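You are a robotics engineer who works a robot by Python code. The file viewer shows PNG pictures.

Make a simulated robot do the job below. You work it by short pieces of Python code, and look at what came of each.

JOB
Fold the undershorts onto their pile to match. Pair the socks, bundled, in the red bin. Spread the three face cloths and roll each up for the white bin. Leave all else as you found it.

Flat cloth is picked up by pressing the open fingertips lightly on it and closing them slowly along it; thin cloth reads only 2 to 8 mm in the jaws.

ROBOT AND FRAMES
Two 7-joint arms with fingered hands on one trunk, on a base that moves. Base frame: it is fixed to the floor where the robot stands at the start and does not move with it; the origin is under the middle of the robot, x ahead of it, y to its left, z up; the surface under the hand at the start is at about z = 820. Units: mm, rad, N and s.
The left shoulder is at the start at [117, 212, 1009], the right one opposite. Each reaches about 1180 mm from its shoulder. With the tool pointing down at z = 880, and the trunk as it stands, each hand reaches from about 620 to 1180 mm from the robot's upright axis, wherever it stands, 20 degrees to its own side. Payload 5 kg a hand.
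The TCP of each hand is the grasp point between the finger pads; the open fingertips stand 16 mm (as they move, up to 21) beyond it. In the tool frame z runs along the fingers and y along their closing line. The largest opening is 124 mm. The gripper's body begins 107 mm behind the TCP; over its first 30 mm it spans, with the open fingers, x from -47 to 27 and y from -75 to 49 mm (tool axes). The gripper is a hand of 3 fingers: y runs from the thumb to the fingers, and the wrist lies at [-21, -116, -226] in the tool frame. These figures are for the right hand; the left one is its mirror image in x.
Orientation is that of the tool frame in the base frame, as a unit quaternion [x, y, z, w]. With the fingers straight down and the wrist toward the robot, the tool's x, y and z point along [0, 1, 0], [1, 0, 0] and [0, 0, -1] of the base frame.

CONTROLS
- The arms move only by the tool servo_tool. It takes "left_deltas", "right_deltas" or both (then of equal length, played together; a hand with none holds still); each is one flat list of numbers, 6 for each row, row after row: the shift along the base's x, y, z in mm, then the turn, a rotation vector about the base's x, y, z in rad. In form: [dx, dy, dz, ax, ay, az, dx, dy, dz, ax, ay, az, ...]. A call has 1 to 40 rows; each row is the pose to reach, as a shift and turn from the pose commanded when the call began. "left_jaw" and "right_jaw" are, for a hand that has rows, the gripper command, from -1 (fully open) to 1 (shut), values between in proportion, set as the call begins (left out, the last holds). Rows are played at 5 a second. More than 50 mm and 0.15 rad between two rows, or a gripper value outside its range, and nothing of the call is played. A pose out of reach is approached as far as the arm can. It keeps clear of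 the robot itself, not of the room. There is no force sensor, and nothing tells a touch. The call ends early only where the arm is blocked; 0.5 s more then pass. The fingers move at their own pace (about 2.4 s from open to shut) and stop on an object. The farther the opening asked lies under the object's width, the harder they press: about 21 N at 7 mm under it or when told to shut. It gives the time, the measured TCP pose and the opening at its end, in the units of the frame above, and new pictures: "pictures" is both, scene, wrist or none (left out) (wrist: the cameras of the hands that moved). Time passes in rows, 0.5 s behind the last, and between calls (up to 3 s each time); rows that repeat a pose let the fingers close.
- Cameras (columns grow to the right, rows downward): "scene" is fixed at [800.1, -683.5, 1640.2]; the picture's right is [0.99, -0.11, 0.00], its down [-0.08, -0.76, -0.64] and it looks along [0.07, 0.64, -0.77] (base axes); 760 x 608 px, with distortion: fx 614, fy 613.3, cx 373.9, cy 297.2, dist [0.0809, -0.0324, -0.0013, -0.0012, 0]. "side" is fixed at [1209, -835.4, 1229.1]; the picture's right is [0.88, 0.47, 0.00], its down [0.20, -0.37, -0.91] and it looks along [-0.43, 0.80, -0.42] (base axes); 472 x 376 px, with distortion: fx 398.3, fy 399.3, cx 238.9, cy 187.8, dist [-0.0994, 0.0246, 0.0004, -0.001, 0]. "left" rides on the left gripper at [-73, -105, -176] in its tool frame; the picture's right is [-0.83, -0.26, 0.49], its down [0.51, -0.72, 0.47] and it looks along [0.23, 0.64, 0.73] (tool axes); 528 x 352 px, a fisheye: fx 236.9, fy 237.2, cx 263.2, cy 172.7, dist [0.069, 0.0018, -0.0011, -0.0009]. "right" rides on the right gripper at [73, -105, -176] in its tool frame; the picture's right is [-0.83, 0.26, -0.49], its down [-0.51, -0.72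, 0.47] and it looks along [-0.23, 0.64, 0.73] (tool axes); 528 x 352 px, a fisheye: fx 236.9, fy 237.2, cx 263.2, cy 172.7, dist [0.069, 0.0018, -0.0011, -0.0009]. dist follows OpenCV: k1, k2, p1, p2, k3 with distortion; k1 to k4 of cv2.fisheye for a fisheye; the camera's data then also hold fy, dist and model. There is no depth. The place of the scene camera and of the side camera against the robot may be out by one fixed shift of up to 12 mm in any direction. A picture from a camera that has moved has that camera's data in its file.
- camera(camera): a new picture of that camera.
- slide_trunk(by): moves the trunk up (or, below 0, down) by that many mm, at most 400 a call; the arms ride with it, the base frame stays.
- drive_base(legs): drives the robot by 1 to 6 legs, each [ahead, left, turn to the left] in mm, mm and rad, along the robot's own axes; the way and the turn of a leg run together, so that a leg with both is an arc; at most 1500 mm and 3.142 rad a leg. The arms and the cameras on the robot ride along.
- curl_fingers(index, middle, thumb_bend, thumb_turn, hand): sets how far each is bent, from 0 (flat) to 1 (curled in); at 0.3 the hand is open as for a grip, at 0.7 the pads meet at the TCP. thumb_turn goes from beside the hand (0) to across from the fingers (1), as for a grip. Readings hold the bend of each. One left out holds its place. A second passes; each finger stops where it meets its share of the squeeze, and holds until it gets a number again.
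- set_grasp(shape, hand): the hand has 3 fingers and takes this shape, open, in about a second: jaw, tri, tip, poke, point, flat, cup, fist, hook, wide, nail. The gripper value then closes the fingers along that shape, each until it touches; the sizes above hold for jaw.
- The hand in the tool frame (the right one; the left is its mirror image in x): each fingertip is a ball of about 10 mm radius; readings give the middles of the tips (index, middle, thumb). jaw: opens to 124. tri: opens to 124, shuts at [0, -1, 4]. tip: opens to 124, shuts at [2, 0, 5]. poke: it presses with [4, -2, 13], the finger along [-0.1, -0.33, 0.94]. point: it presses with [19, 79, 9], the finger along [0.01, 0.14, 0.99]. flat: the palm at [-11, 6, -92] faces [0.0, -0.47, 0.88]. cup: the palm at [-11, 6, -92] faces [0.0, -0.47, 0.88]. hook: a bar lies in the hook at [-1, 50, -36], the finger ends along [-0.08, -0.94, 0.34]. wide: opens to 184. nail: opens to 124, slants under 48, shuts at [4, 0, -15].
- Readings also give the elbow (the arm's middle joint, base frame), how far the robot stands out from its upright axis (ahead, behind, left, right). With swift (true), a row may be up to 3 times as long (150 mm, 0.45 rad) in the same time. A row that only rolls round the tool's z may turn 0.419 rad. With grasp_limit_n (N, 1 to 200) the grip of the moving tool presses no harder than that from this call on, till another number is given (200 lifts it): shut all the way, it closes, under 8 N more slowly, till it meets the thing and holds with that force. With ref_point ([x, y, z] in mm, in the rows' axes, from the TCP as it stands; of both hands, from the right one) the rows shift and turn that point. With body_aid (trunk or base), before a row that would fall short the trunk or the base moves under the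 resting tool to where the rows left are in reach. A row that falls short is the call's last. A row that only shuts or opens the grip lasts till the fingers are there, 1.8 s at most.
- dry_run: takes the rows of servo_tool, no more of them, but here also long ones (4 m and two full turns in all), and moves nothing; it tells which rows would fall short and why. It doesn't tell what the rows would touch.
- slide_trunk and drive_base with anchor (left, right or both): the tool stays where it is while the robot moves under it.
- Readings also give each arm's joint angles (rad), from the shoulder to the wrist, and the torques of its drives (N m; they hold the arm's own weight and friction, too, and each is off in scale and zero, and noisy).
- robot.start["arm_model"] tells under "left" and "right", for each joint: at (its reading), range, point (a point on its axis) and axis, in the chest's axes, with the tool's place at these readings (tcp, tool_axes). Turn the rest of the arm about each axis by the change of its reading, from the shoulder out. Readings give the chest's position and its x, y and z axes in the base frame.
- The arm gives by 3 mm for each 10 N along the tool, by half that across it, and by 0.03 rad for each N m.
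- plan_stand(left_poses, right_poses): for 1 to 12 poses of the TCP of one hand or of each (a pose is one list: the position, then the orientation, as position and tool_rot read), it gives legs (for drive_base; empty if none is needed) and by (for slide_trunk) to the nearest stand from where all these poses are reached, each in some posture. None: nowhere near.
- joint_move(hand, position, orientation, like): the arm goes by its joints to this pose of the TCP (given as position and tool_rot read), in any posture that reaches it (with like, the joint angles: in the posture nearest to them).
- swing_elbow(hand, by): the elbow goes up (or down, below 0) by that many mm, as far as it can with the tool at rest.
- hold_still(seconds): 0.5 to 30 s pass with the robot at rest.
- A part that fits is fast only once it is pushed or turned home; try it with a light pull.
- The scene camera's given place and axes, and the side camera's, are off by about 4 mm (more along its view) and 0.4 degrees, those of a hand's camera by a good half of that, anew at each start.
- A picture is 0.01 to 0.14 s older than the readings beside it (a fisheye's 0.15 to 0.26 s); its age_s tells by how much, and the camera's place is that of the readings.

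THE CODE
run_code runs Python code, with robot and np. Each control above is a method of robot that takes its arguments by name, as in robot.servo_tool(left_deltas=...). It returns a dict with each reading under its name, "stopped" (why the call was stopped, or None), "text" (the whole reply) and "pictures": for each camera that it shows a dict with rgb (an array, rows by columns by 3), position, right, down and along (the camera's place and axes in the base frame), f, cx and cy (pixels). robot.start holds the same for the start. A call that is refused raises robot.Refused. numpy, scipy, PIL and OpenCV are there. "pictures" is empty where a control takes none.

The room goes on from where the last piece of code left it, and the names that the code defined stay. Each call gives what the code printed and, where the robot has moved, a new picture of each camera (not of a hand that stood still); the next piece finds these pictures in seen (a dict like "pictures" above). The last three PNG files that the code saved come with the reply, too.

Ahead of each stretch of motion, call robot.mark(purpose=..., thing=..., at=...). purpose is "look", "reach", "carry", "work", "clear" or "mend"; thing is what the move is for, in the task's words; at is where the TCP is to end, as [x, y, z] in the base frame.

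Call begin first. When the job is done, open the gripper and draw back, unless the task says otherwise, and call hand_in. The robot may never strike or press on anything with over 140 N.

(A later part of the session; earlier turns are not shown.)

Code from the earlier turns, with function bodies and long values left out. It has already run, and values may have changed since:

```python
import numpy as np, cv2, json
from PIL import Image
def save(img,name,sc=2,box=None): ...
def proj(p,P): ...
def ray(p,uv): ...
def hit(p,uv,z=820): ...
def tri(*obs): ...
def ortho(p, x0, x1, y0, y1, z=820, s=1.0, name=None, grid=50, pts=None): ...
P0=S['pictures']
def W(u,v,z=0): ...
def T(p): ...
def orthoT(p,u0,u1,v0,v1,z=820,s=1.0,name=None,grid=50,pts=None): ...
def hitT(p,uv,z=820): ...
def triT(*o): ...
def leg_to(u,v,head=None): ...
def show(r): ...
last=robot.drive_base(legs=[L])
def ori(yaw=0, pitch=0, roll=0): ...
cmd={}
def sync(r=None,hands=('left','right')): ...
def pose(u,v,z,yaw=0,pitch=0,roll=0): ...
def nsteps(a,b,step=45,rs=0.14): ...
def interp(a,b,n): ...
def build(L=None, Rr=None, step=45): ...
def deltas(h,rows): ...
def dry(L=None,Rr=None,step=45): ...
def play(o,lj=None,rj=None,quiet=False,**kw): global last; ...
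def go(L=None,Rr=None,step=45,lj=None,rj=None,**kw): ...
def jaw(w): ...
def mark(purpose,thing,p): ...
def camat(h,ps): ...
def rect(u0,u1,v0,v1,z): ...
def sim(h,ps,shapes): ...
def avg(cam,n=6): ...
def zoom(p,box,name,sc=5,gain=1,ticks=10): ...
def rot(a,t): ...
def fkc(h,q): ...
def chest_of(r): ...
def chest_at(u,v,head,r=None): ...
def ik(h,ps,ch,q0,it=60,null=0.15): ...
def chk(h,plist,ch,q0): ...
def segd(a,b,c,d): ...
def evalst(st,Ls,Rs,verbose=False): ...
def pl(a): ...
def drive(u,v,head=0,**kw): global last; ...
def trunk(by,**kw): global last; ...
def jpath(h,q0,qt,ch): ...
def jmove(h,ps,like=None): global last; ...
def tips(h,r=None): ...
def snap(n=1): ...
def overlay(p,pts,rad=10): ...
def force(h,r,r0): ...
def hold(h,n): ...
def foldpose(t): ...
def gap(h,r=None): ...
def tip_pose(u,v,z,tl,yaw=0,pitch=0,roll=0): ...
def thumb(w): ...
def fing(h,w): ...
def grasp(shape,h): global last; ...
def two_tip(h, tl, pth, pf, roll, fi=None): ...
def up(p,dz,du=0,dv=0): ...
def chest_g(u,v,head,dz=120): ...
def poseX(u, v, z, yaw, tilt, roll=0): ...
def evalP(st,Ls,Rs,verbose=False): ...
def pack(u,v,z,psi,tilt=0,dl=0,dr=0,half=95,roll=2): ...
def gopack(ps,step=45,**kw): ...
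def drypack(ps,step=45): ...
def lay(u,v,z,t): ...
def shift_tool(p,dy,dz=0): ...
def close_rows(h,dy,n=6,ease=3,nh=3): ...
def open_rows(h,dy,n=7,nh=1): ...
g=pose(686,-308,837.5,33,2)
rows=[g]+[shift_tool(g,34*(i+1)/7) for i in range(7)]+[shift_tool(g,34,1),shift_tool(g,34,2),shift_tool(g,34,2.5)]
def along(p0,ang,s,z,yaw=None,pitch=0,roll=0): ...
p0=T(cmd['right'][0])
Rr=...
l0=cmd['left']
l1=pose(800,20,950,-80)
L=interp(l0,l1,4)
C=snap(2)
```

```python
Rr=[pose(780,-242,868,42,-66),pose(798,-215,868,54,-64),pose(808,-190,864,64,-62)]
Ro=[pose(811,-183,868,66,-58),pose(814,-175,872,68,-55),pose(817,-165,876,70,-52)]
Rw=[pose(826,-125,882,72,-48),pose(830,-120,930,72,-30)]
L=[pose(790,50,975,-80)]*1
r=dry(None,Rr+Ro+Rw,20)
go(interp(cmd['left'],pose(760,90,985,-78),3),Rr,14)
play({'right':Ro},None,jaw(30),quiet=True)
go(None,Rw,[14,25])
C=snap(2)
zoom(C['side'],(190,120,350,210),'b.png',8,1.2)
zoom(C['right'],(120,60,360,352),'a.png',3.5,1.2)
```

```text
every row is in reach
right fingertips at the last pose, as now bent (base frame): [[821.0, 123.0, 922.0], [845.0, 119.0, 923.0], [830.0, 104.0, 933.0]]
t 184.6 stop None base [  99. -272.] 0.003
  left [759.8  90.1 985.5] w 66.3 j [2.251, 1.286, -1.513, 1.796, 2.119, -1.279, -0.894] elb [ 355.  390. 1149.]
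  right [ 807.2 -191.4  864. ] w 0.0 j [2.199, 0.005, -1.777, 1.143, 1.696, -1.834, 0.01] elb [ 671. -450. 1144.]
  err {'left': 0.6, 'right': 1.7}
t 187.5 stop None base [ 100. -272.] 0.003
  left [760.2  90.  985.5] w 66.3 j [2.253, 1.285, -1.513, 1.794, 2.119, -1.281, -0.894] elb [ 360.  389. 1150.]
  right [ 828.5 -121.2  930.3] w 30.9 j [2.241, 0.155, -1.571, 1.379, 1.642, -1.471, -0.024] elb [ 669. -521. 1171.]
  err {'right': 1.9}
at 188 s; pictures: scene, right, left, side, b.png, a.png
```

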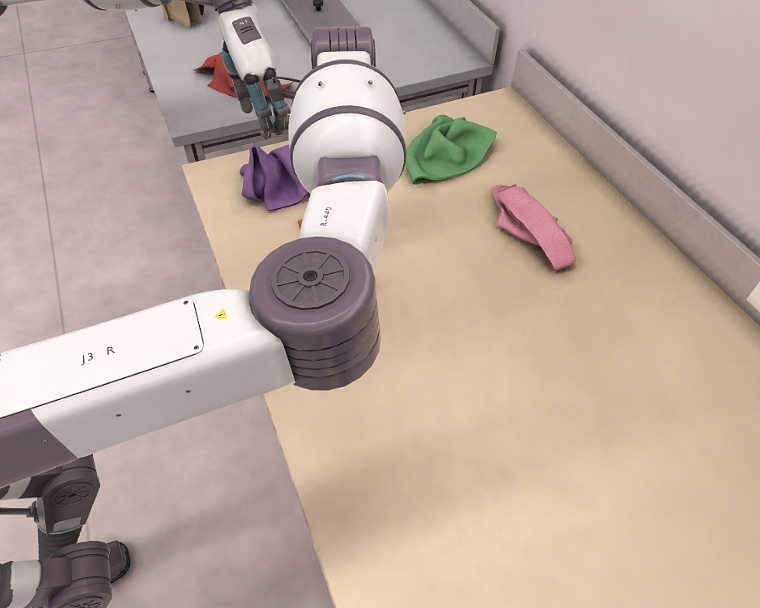

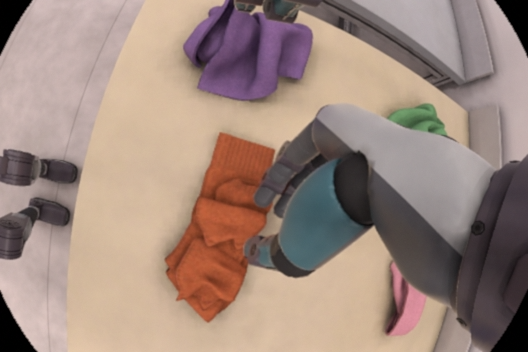

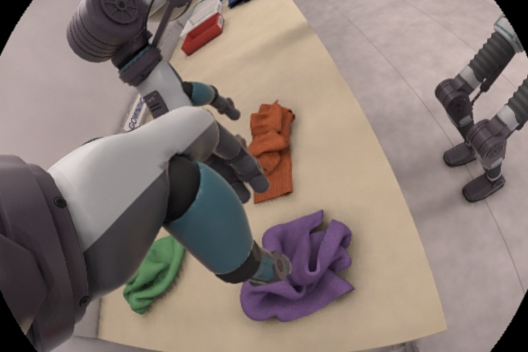

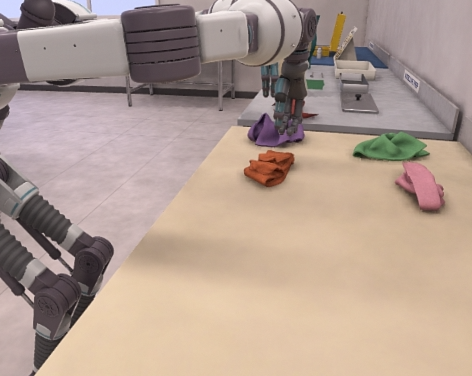

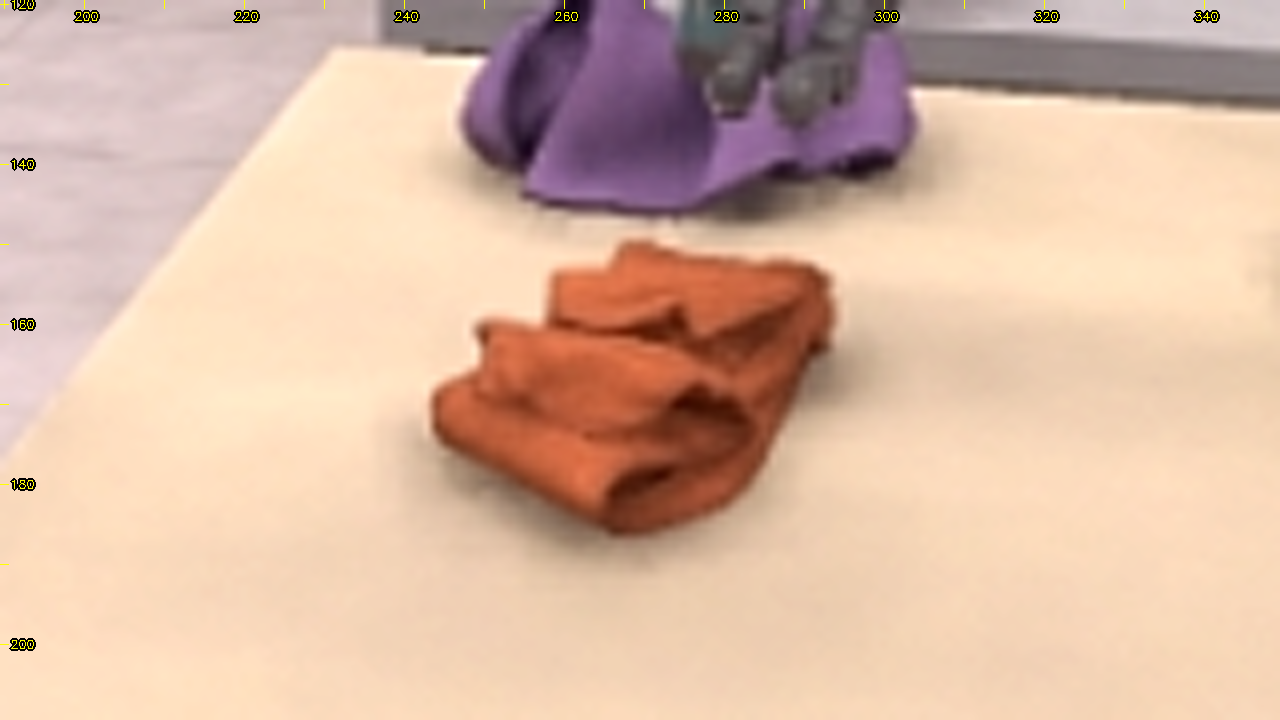

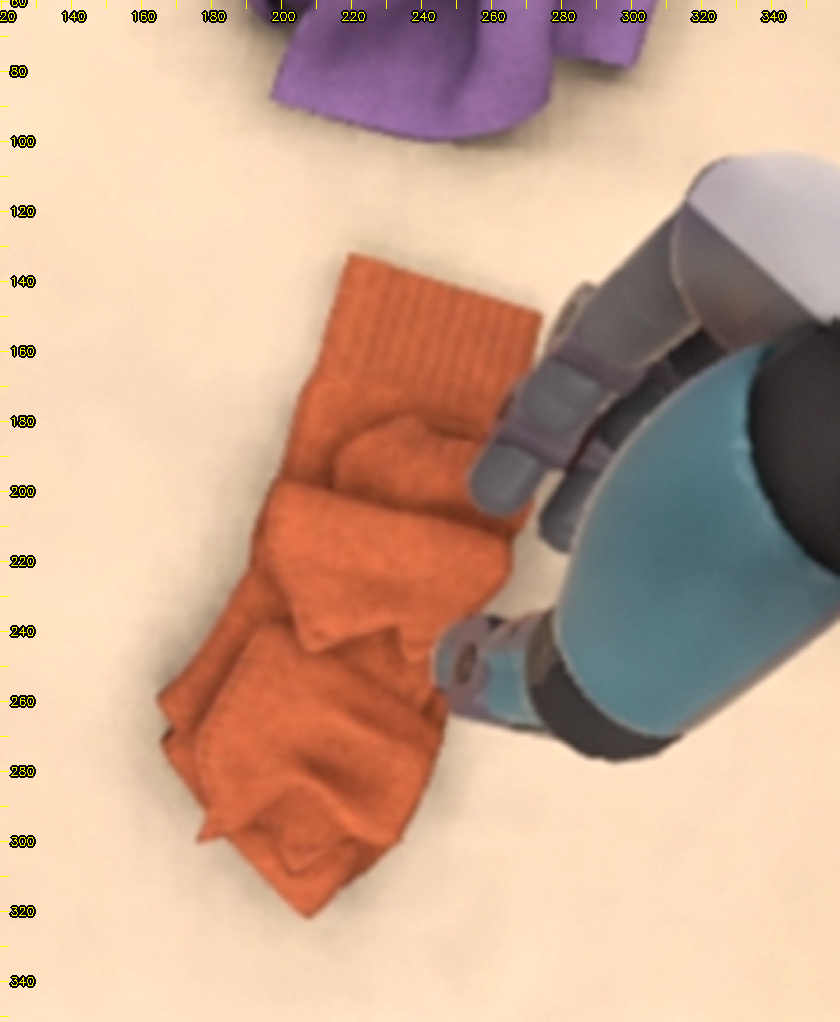

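```python
print(triT((C['side'],(244,171)),(C['right'],(166,268))),triT((C['side'],(265.5,181)),(C['right'],(207,321))))
print(triT((C['side'],(249,160)),(C['right'],(177,299))),triT((C['side'],(274,157.5)),(C['right'],(210,246))),triT((C['side'],(258.5,154)),(C['right'],(198,198))))
im1=orthoT(C['left'],680,920,-320,40,z=835,s=2,grid=25);im2=orthoT(C['right'],680,920,-320,40,z=835,s=2,grid=25)
Image.fromarray(np.hstack([im1,im2])).save('c.png')
```

```text
(array([ 744.2, -212.3,  833.5]), [1.6, 1.6]) (array([ 808. , -277.4,  839.7]), [0.2, 0.2])
(array([ 761.8, -233.3,  873. ]), [2.6, 2.6]) (array([ 803.6, -166.9,  857.8]), [10.3, 10.3]) (array([ 767.2, -116.1,  847.3]), [2.4, 2.4])
at 188 s; pictures: c.png
```

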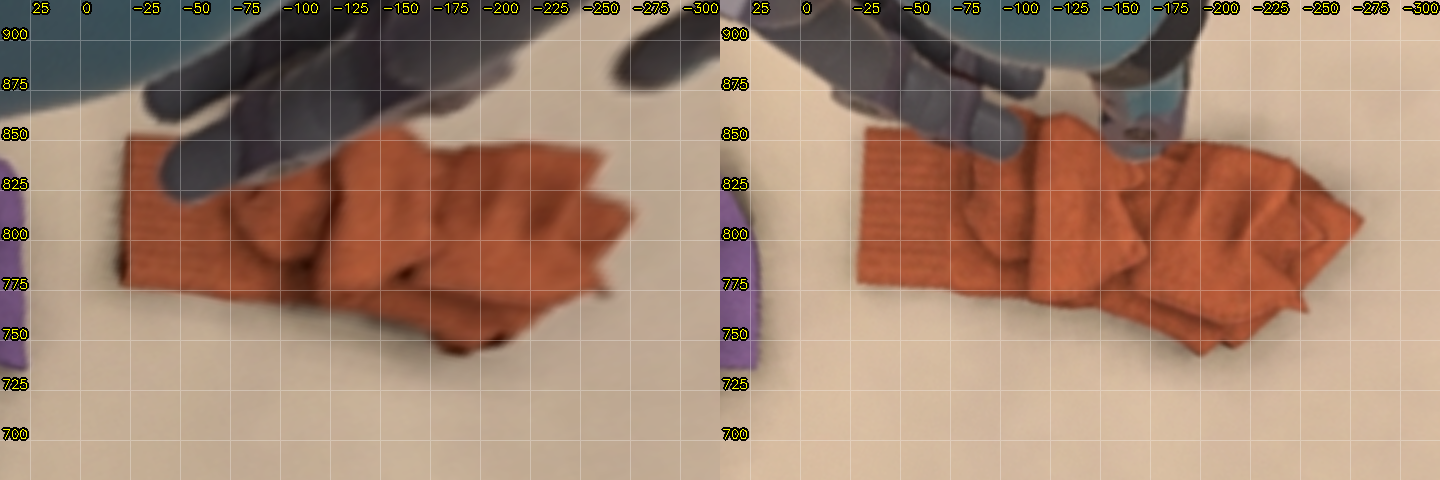

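```python
def span_pose(h,f,ang,span,zth):
    # fingers' tip centre at f (u,v,z), thumb behind along ang, centre distance span, thumb centre height zth
    pt=np.degrees(np.arcsin(np.clip((f[2]-zth)/span,-.9,.9)))+np.degrees(1/span)
    return tip_pose(f[0],f[1],f[2],[(4 if h=='left' else -4),span/2,5],ang,pt)
f=(812,-192,846)
g=span_pose('right',f,76,116,831.5)
mark('work','socks',pose(812,-140,870))
go(None,[up(g,70),up(g,30),g],[30,20,10],rj=jaw(95))
print([T(t).round(1) for t in tips('right')])
rows=[span_pose('right',f,76,s,831.5) for s in np.linspace(106,46,7)]
play({'right':rows+[rows[-1]]*2},None,1)
print(gap('right'),[T(t).round(1) for t in tips('right')])
C=snap(2)
zoom(C['side'],(190,120,350,210),'b.png',8,1.2)
zoom(C['right'],(120,60,360,352),'a.png',3.5,1.2)
```

```text
t 189.9 stop None base [ 100. -272.] 0.003
  left [760.3  90.1 985.5] w 66.3 j [2.255, 1.285, -1.511, 1.794, 2.119, -1.283, -0.892] elb [ 357.  389. 1149.]
  right [ 795.5 -248.5  843.3] w 95.6 j [1.904, 0.74, -1.412, 1.89, 1.557, -0.853, -0.251] elb [ 560. -781. 1039.]
  err {'right': 1.8}
[array([ 800.7, -190.6,  845.8]), array([ 825.5, -197.4,  845.3]), array([ 781.2, -304.9,  832.2])]
t 192.2 stop None base [ 100. -272.] 0.003
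  left [759.4  89.9 986. ] w 66.3 j [2.255, 1.285, -1.511, 1.794, 2.119, -1.283, -0.894] elb [ 358.  390. 1149.]
  right [ 802.  -215.9  849.3] w 43.5 j [1.822, 0.737, -1.363, 1.878, 1.6, -0.682, -0.339] elb [ 553. -777. 1012.]
  err {'right': 6.7}
[68.  65.1] [array([ 801.1, -186.8,  853.7]), array([ 822.8, -195.8,  852.2]), array([ 794.5, -251.4,  833.5])]
at 193 s; pictures: scene, right, side, b.png, a.png
```

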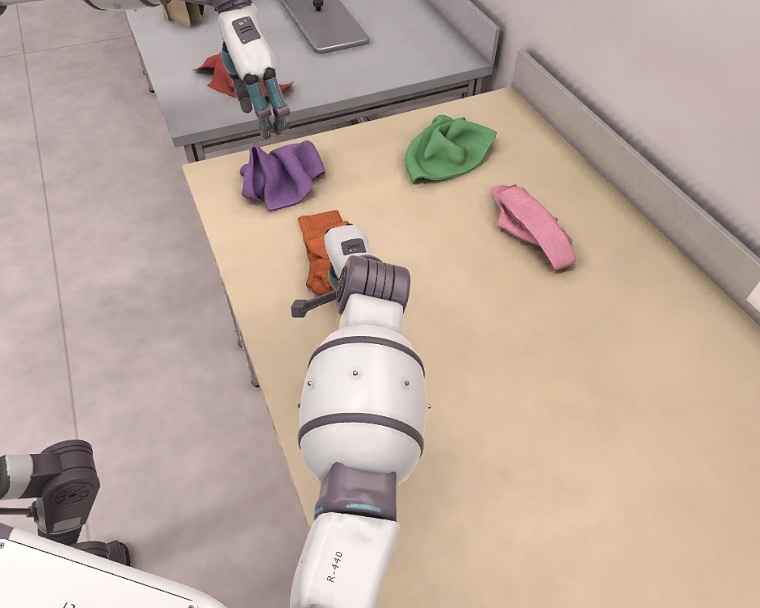

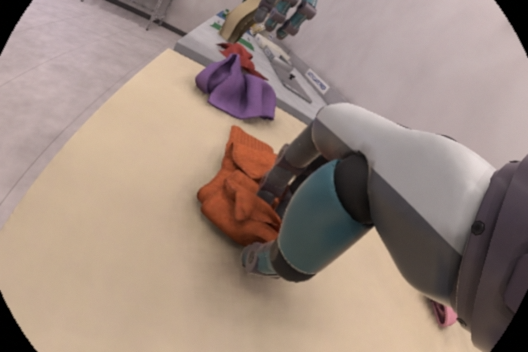

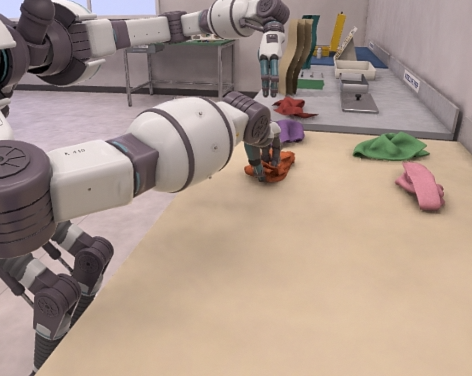

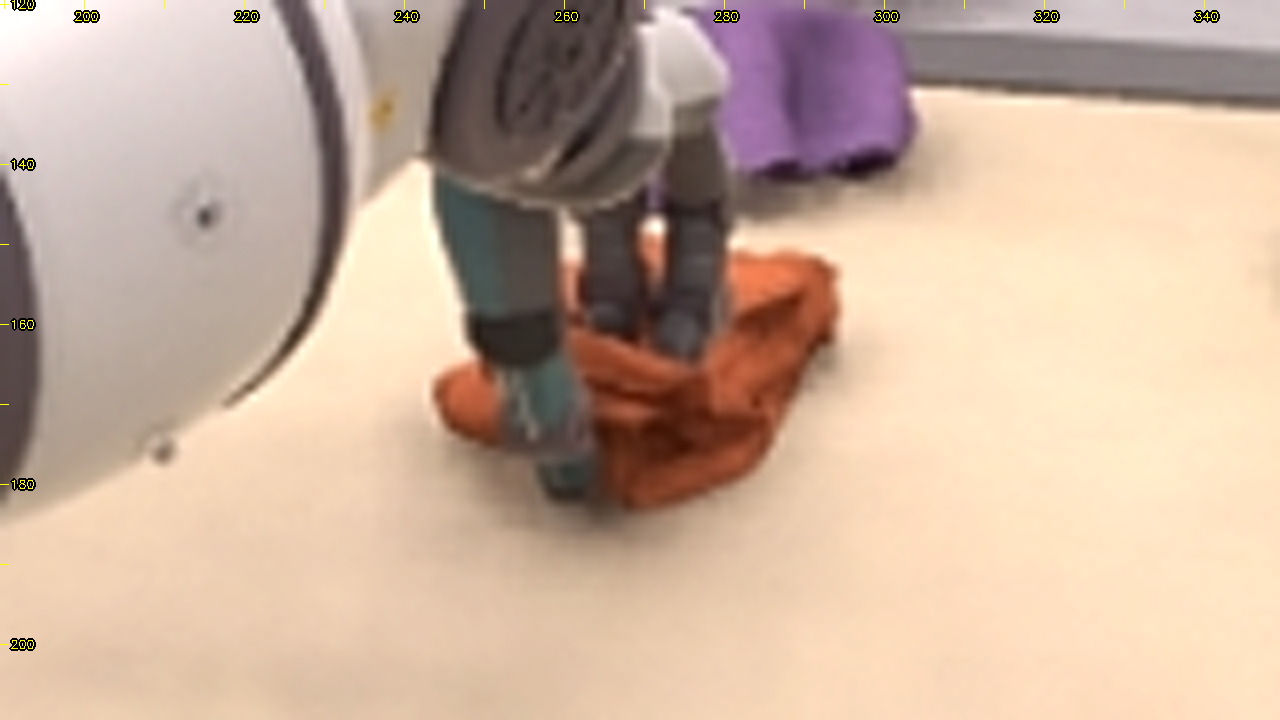

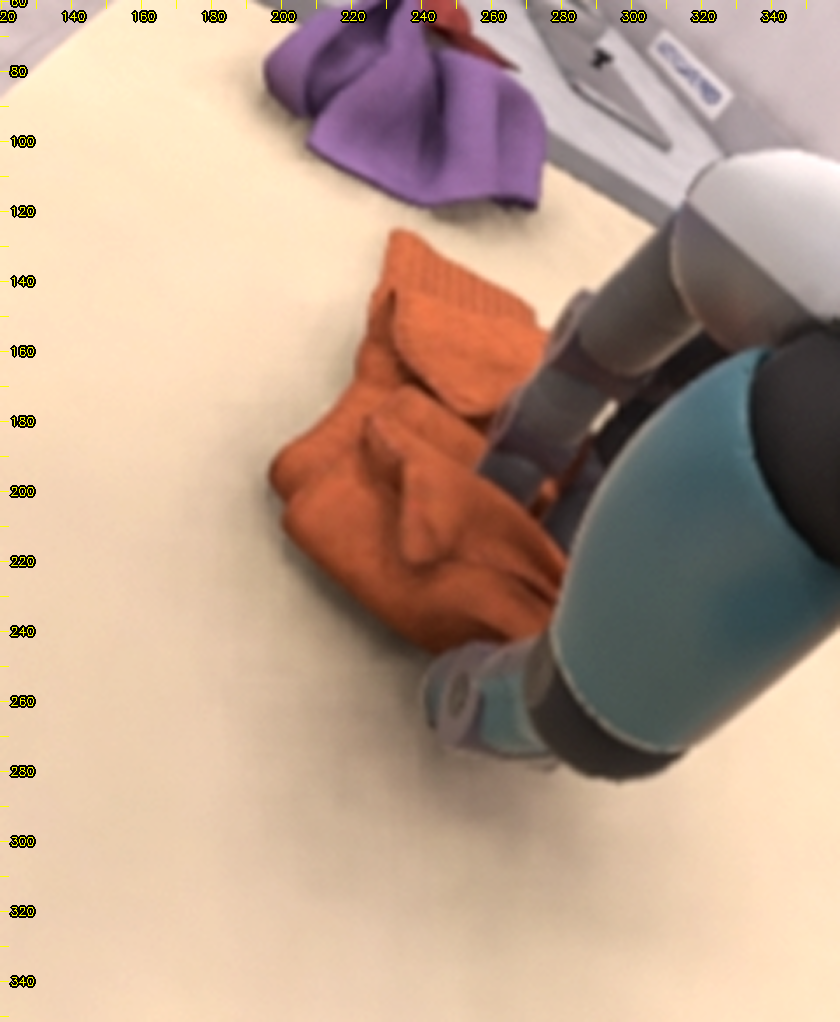

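```python
f2=(812,-196,841)
rows=[span_pose('right',f2,76,s,834) for s in (64,60,54,48,44,40)]
play({'right':rows+[rows[-1]]},None,1)
print(gap('right'),[T(t).round(1) for t in tips('right')])
C=snap(2)
zoom(C['side'],(190,120,350,210),'b.png',8,1.2)
zoom(C['right'],(120,60,360,352),'a.png',3.5,1.2)
```

```text
Traceback (most recent call last):
  File "code72", line 4, in <module>
    play({'right':rows+[rows[-1]]},None,1)
    ~~~~^^^^^^^^^^^^^^^^^^^^^^^^^^^^^^^^^^
  File "code5", line 41, in play
    last=robot.servo_tool(**a,**kw)
Refused: row 1 steps farther than a row can; nothing moved
at 194 s; pictures: scene, right, side
```

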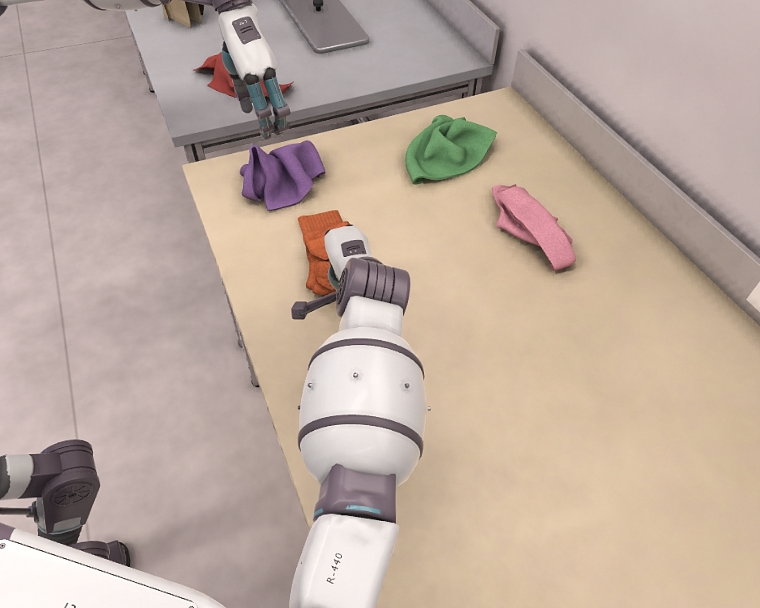

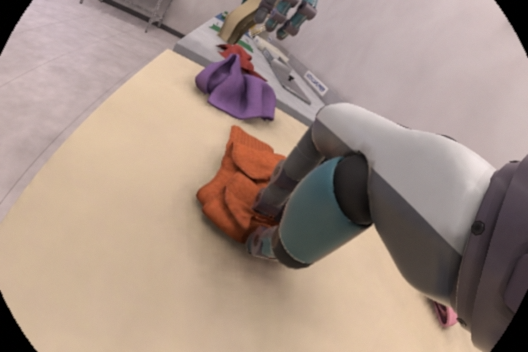

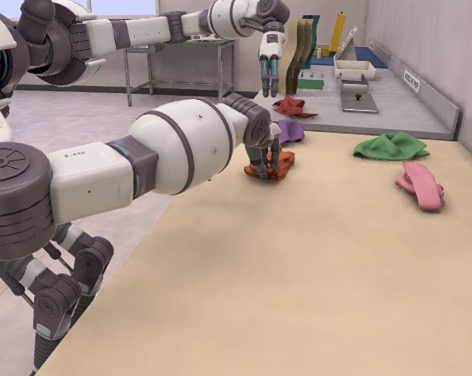

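```python
C=snap(2)
zoom(C['right'],(160,100,340,300),'a.png',4.5,1.2)
print(T(cmd['right'][0]))
Rr=[pose(803,-215,858,77,12),pose(805,-205,876,79,-12),pose(807,-185,888,82,-38),pose(809,-160,886,85,-58),pose(810,-146,880,86,-66)]
r=dry(None,Rr,20)
if 'short' not in r['text']:
    go(None,Rr,14)
    print(gap('right'),last['right_fingertips'])
    C=snap(2)
    zoom(C['side'],(190,120,350,210),'b.png',8,1.2)
    zoom(C['right'],(120,60,360,352),'c.png',3.5,1.2)
```

```text
[ 802.47 -213.68  842.99]
every row is in reach
right fingertips at the last pose, as now bent (base frame): [[811.0, 85.0, 873.0], [834.0, 89.0, 873.0], [822.0, 77.0, 896.0]]
t 197.6 stop None base [  99. -272.] 0.003
  left [761.3  90.4 985.4] w 66.3 j [2.255, 1.285, -1.511, 1.794, 2.119, -1.283, -0.894] elb [ 358.  390. 1149.]
  right [ 810.4 -146.4  880.3] w 0.0 j [2.213, -0.12, -1.777, 1.122, 1.573, -1.888, -0.281] elb [ 664. -388. 1147.]
  err {'right': 0.6}
[25.3 27.9] [[7.7, 3.2, 4.9], [-14.9, 3.0, 5.3], [-0.3, -20.8, 4.7]]
at 198 s; pictures: scene, right, side, a.png, b.png, c.png
```

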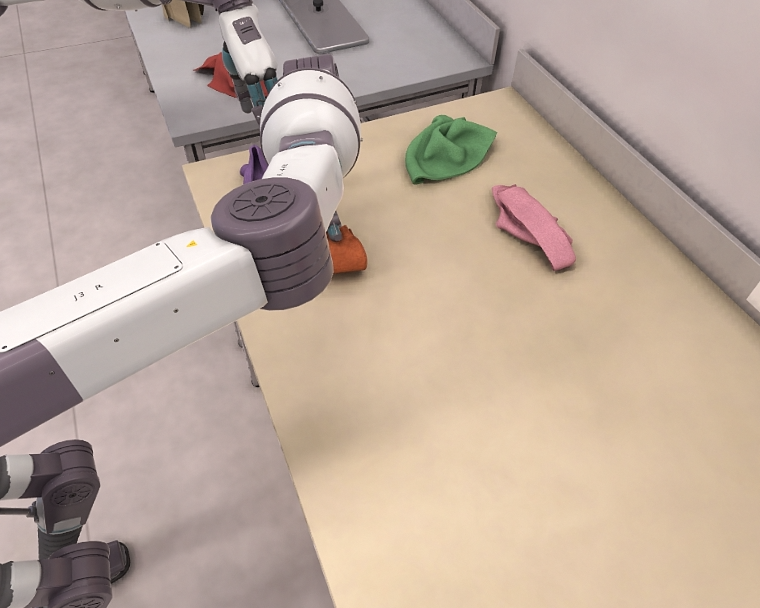

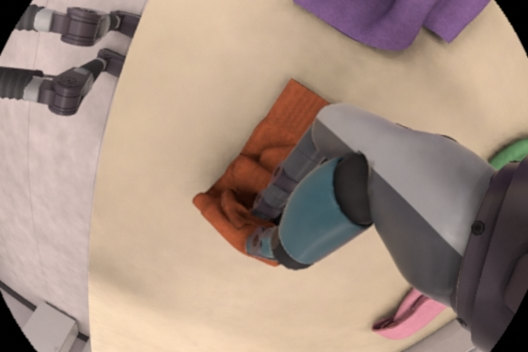

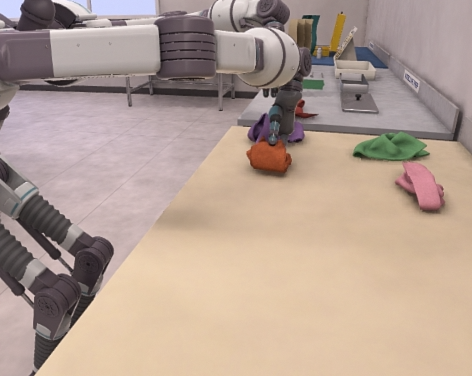

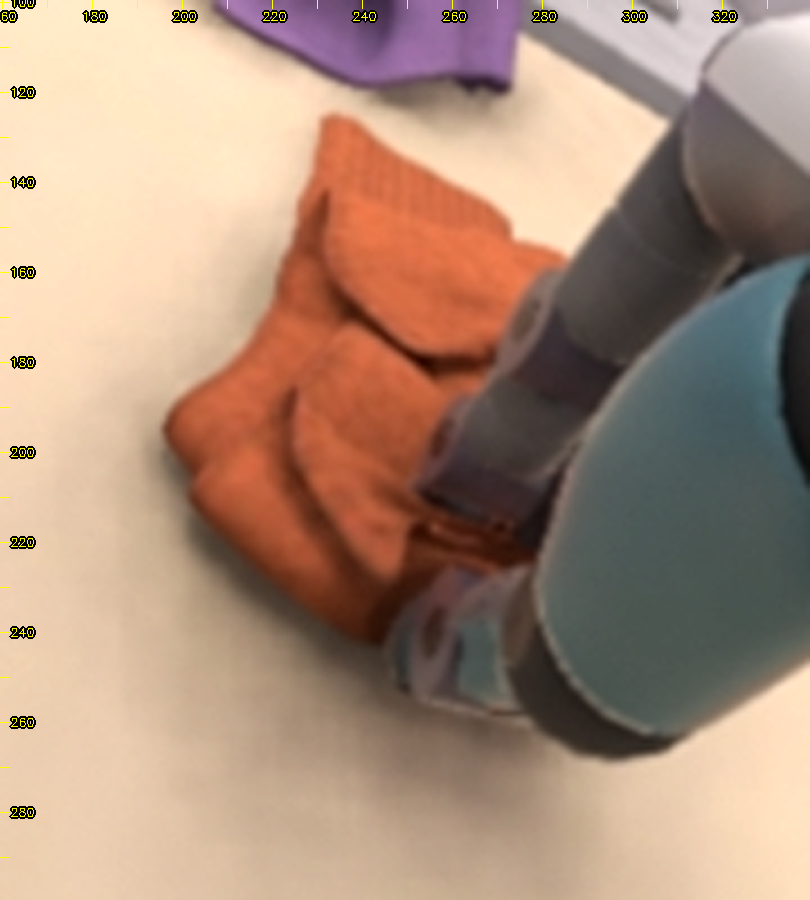

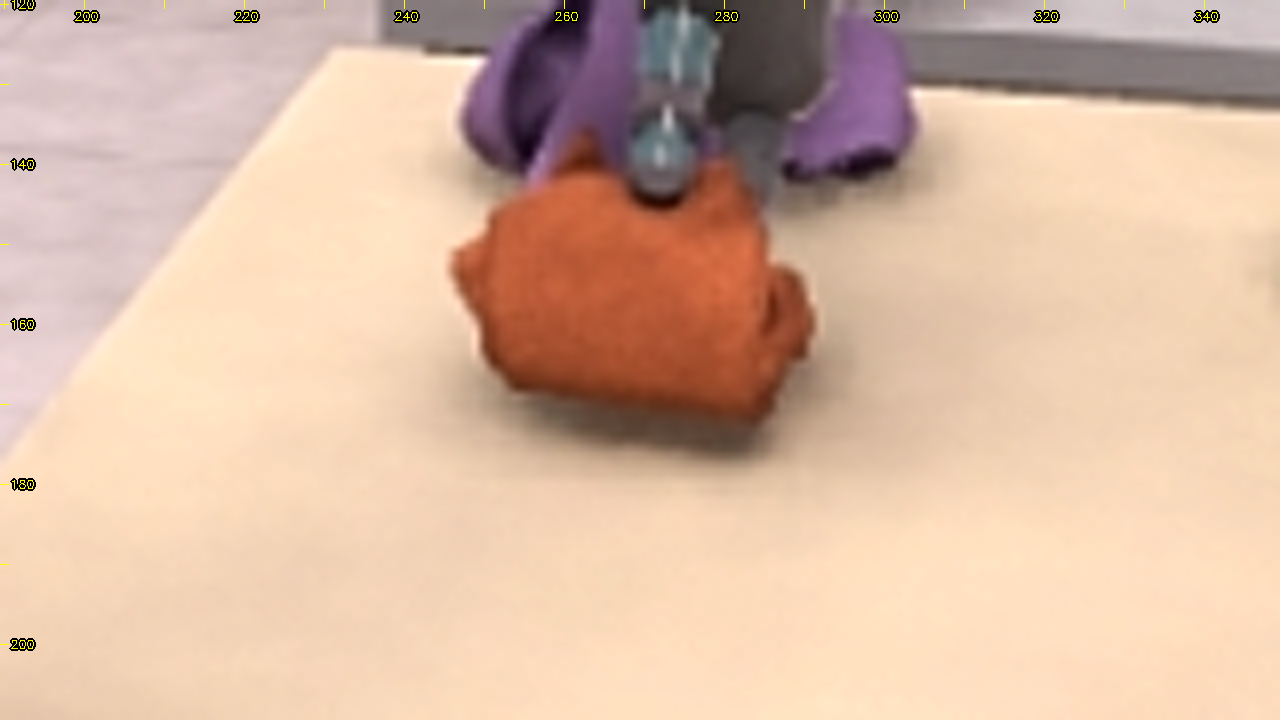

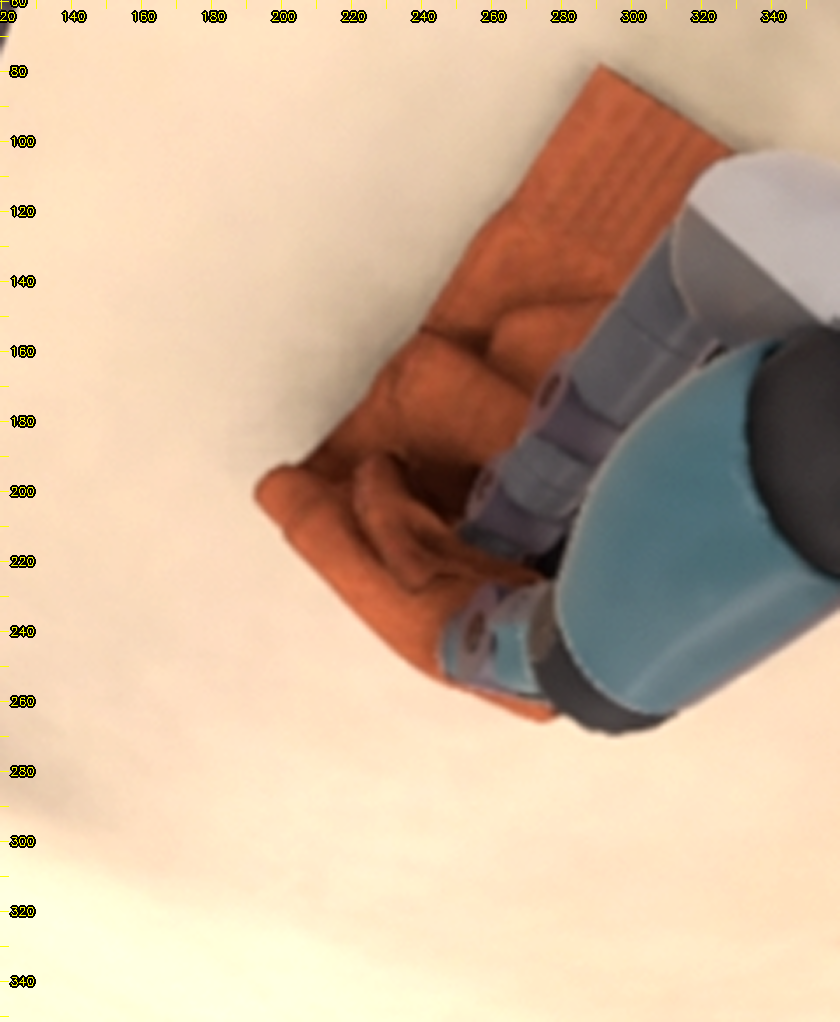

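```python
Rr=[pose(811,-128,879,86,-67),pose(812,-112,875,86,-67)]
Ro=[pose(812,-109,879,86,-64),pose(812,-105,883,86,-61),pose(812,-100,887,86,-58)]
Rw=[pose(812,-62,893,86,-52),pose(815,-65,950,84,-30),pose(815,-150,965,84,-5)]
go([pose(700,130,995,-72),pose(660,150,1000,-65)],Rr,[22,16])
play({'right':Ro},None,jaw(30),quiet=True)
go(None,Rw,[14,25,35])
C=snap(2)
zoom(C['side'],(190,120,350,210),'b.png',8,1.2)
zoom(C['right'],(120,60,360,352),'a.png',3.5,1.2)
zoom(C['left'],(160,40,340,200),'c.png',5,1.2)
```

```text
t 199.8 stop None base [  99. -272.] 0.003
  left [ 660.8  150.8 1000.1] w 66.3 j [2.269, 1.569, -1.463, 2.007, 2.08, -1.265, -0.717] elb [ 222.  420. 1137.]
  right [ 811.6 -112.2  874.5] w 0.0 j [2.166, -0.209, -1.731, 0.995, 1.499, -1.936, -0.325] elb [ 654. -349. 1124.]
  err {'left': 1.1, 'right': 0.7}
t 203.5 stop None base [ 100. -272.] 0.003
  left [ 660.8  149.7 1001.3] w 66.3 j [2.269, 1.569, -1.463, 2.007, 2.08, -1.265, -0.717] elb [ 224.  417. 1135.]
  right [ 815.1 -152.   964.1] w 31.5 j [2.047, 0.403, -1.269, 1.648, 1.611, -1.286, -0.251] elb [ 646. -636. 1089.]
  err {'right': 2.2}
at 204 s; pictures: scene, right, left, side, b.png, a.png, c.png
```

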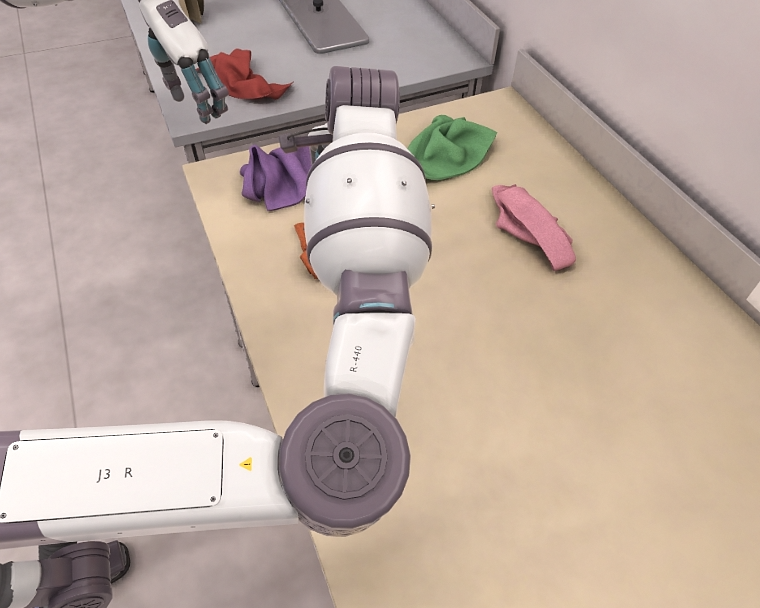

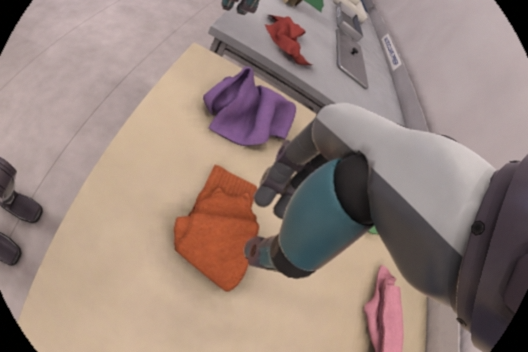

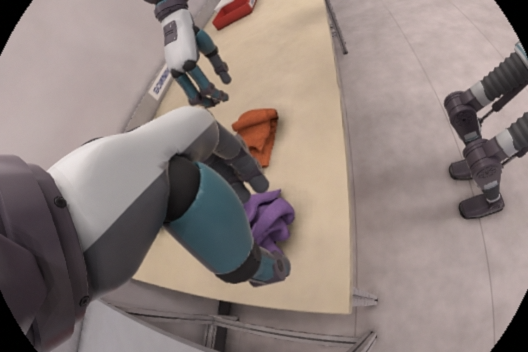

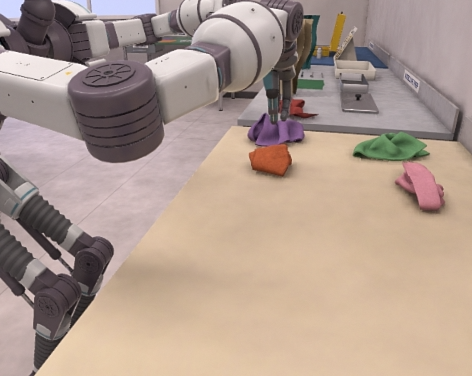

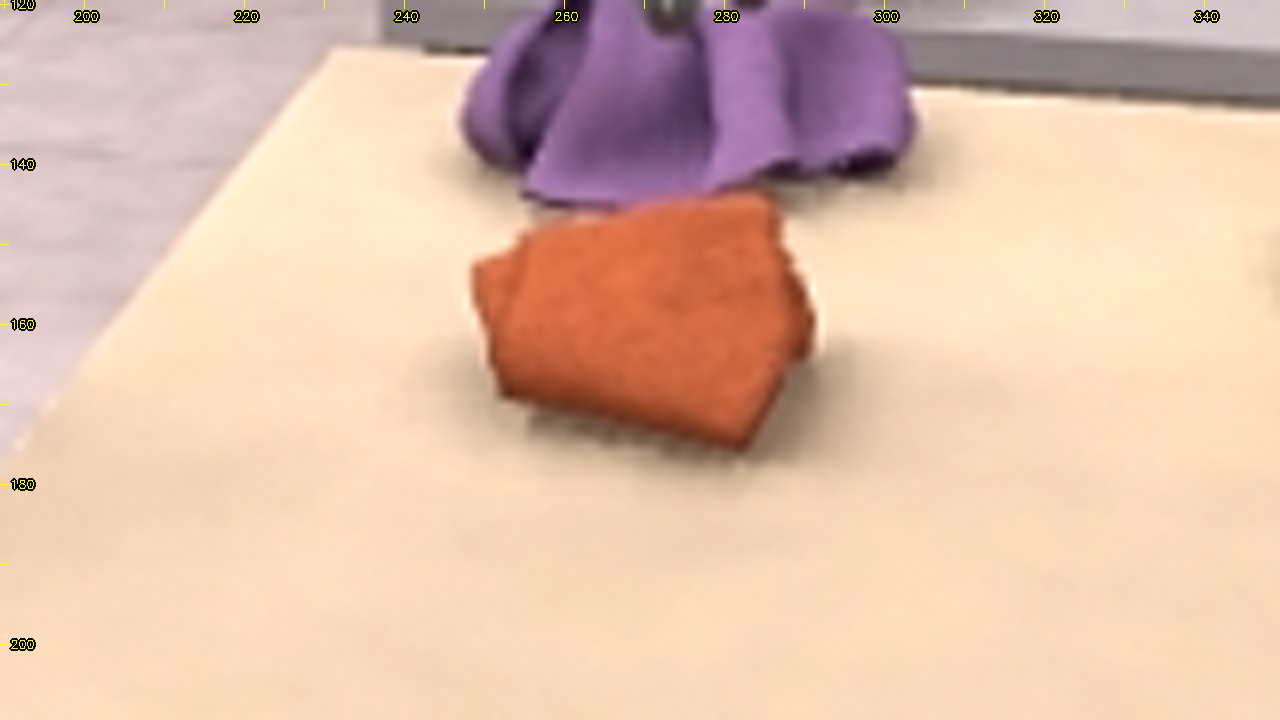

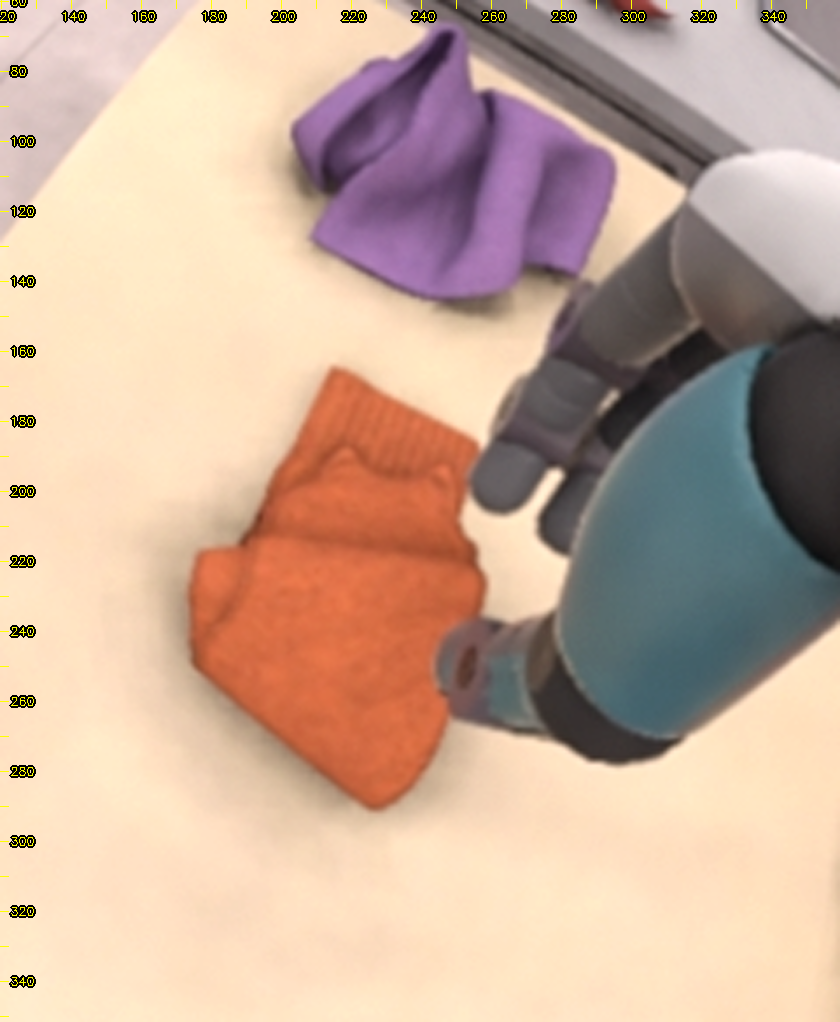

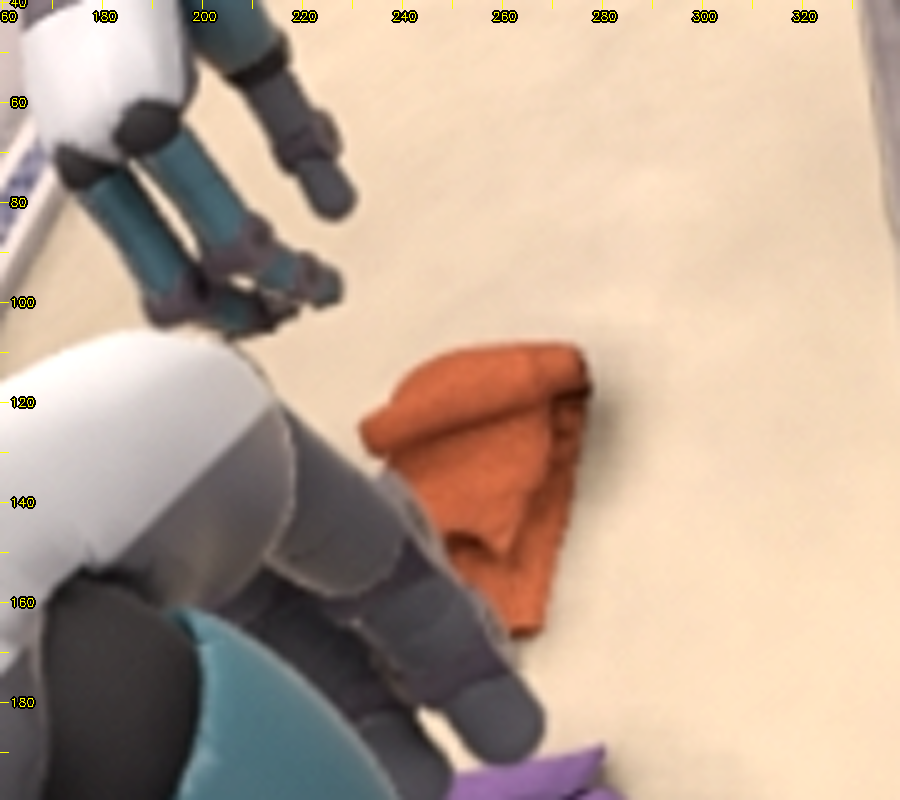

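```python
print(triT((C['side'],(252,168)),(C['right'],(175,249))),triT((C['side'],(282,174)),(C['right'],(227,290))))
print(triT((C['side'],(249,153)),(C['right'],(177,217)),(C['left'],(275,111))),triT((C['side'],(284,145)),(C['right'],(257,225)),(C['left'],(232,124))))
print(hitT(C['right'],(215,165),823))
mark('work','socks',pose(810,-60,850))
grasp('flat','right')
C=snap(2)
print(last['right_bend'])
orthoT(C['right'],680,920,-320,40,z=845,s=2,grid=25,name='a.png')
zoom(C['side'],(180,0,380,190),'b.png',5,1.2)
```

```text
(array([ 759.4, -179. ,  830.1]), [1.7, 1.7]) (array([ 842.5, -207.8,  832.6]), [2.0, 2.0])
(array([ 745.3, -146.3,  859.8]), [2.0, 1.2, 0.8]) (array([ 839. , -123. ,  882.4]), [4.5, 3.6, 1.1])
[771.2 -31.5 823. ]
[[15.9, 113.8, -23.7], [-15.0, 122.5, -15.3], [58.0, 64.2, -54.7]] 118.8
[0.05, 0.05, 0.34, 0.2]
at 204 s; pictures: scene, right, side, a.png, b.png
```

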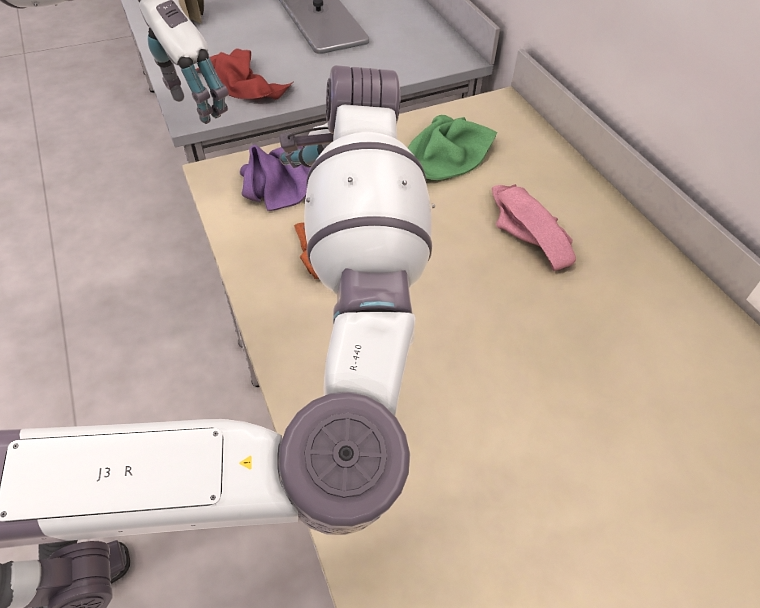

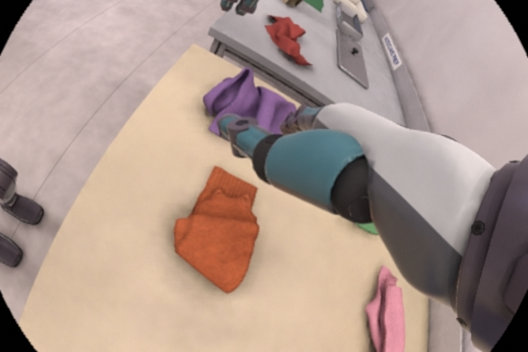

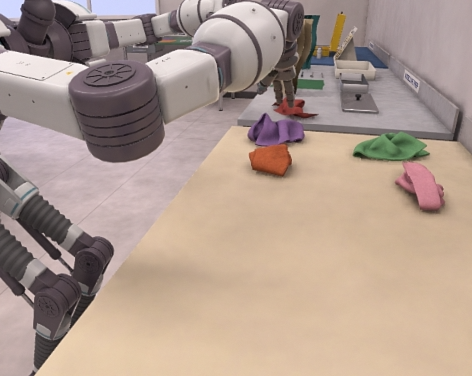

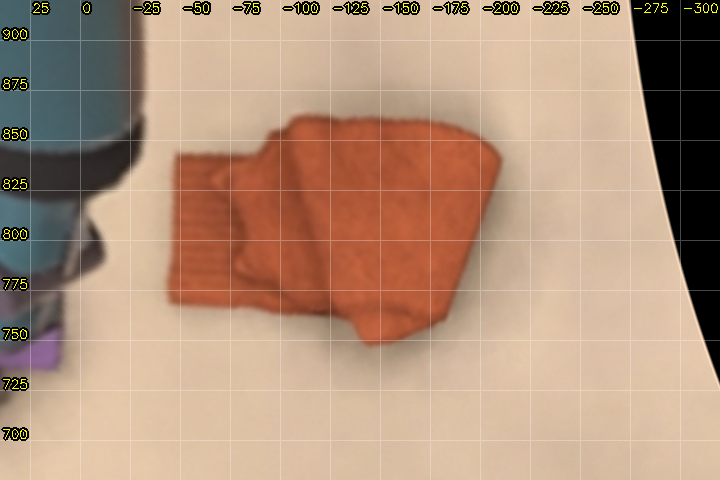

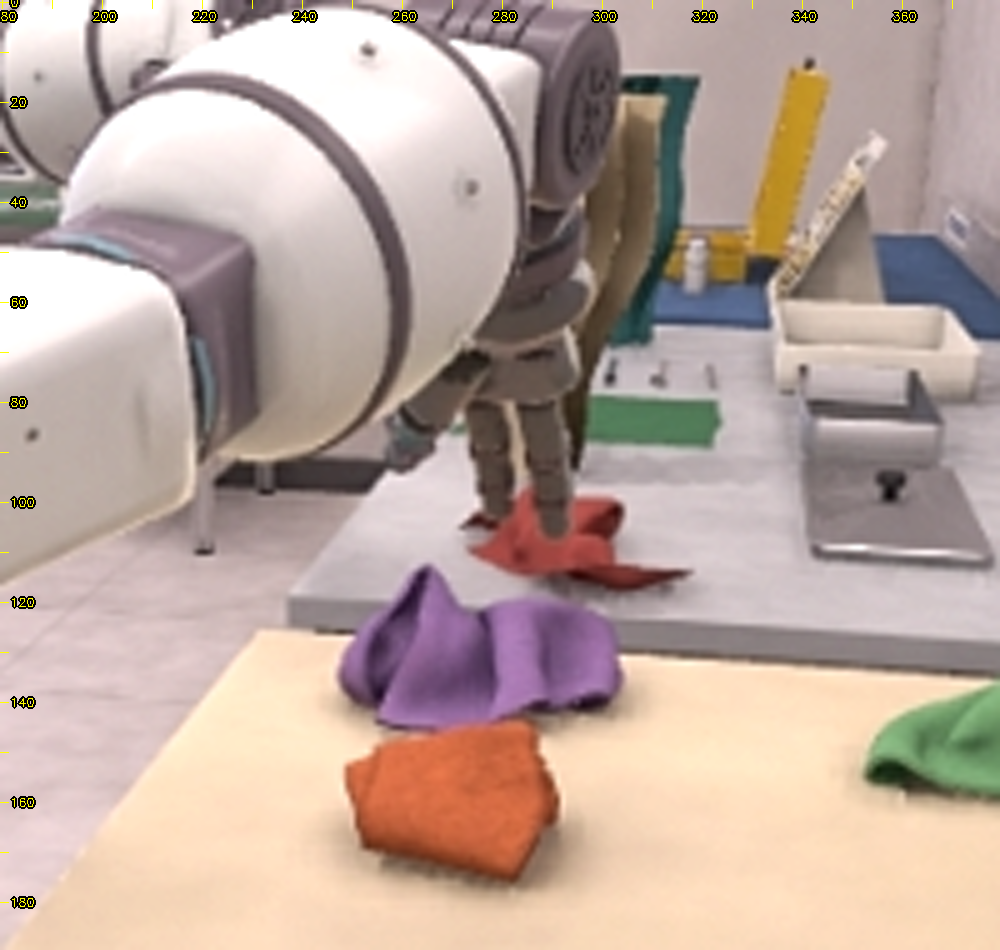

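```python
pL=pose(705.9,-454.3,860.2,-90)
for n,s,c in[('mcp idx',(187.5,162),(337,399.5)),('mcp mid',(201,164),(361,393)),('pip mid',(198.5,198.5),(370,432)),('pip idx',(186,193.5),(346,437))]:
    X,e=tri((P0['side'],s),(P0['scene'],c)); print(n,pL[1].inv().apply(X-pL[0]).round(),e)
r=robot.dry_run(right_deltas=[0]*6); print(r['text'])
ft=np.array(r['right fingertips at the last pose, as now bent (base frame)']); print(cmd['right'][1].inv().apply(ft-cmd['right'][0]).round(1))
```

```text
mcp idx [ -18.   39. -100.] [2.7, 2.7]
mcp mid [  11.   44. -101.] [0.7, 0.7]
pip mid [ 12.  71. -45.] [0.8, 0.8]
pip idx [-17.  64. -47.] [4.2, 4.2]
every row is in reach
right fingertips at the last pose, as now bent (base frame): [[788.0, 196.0, 979.0], [817.0, 211.0, 969.0], [755.0, 144.0, 1014.0]]
[[ 15.7 111.5 -23.8]
 [-15.6 121.8 -14.7]
 [ 57.6  63.5 -54.7]]
at 204 s; pictures: scene, side
```

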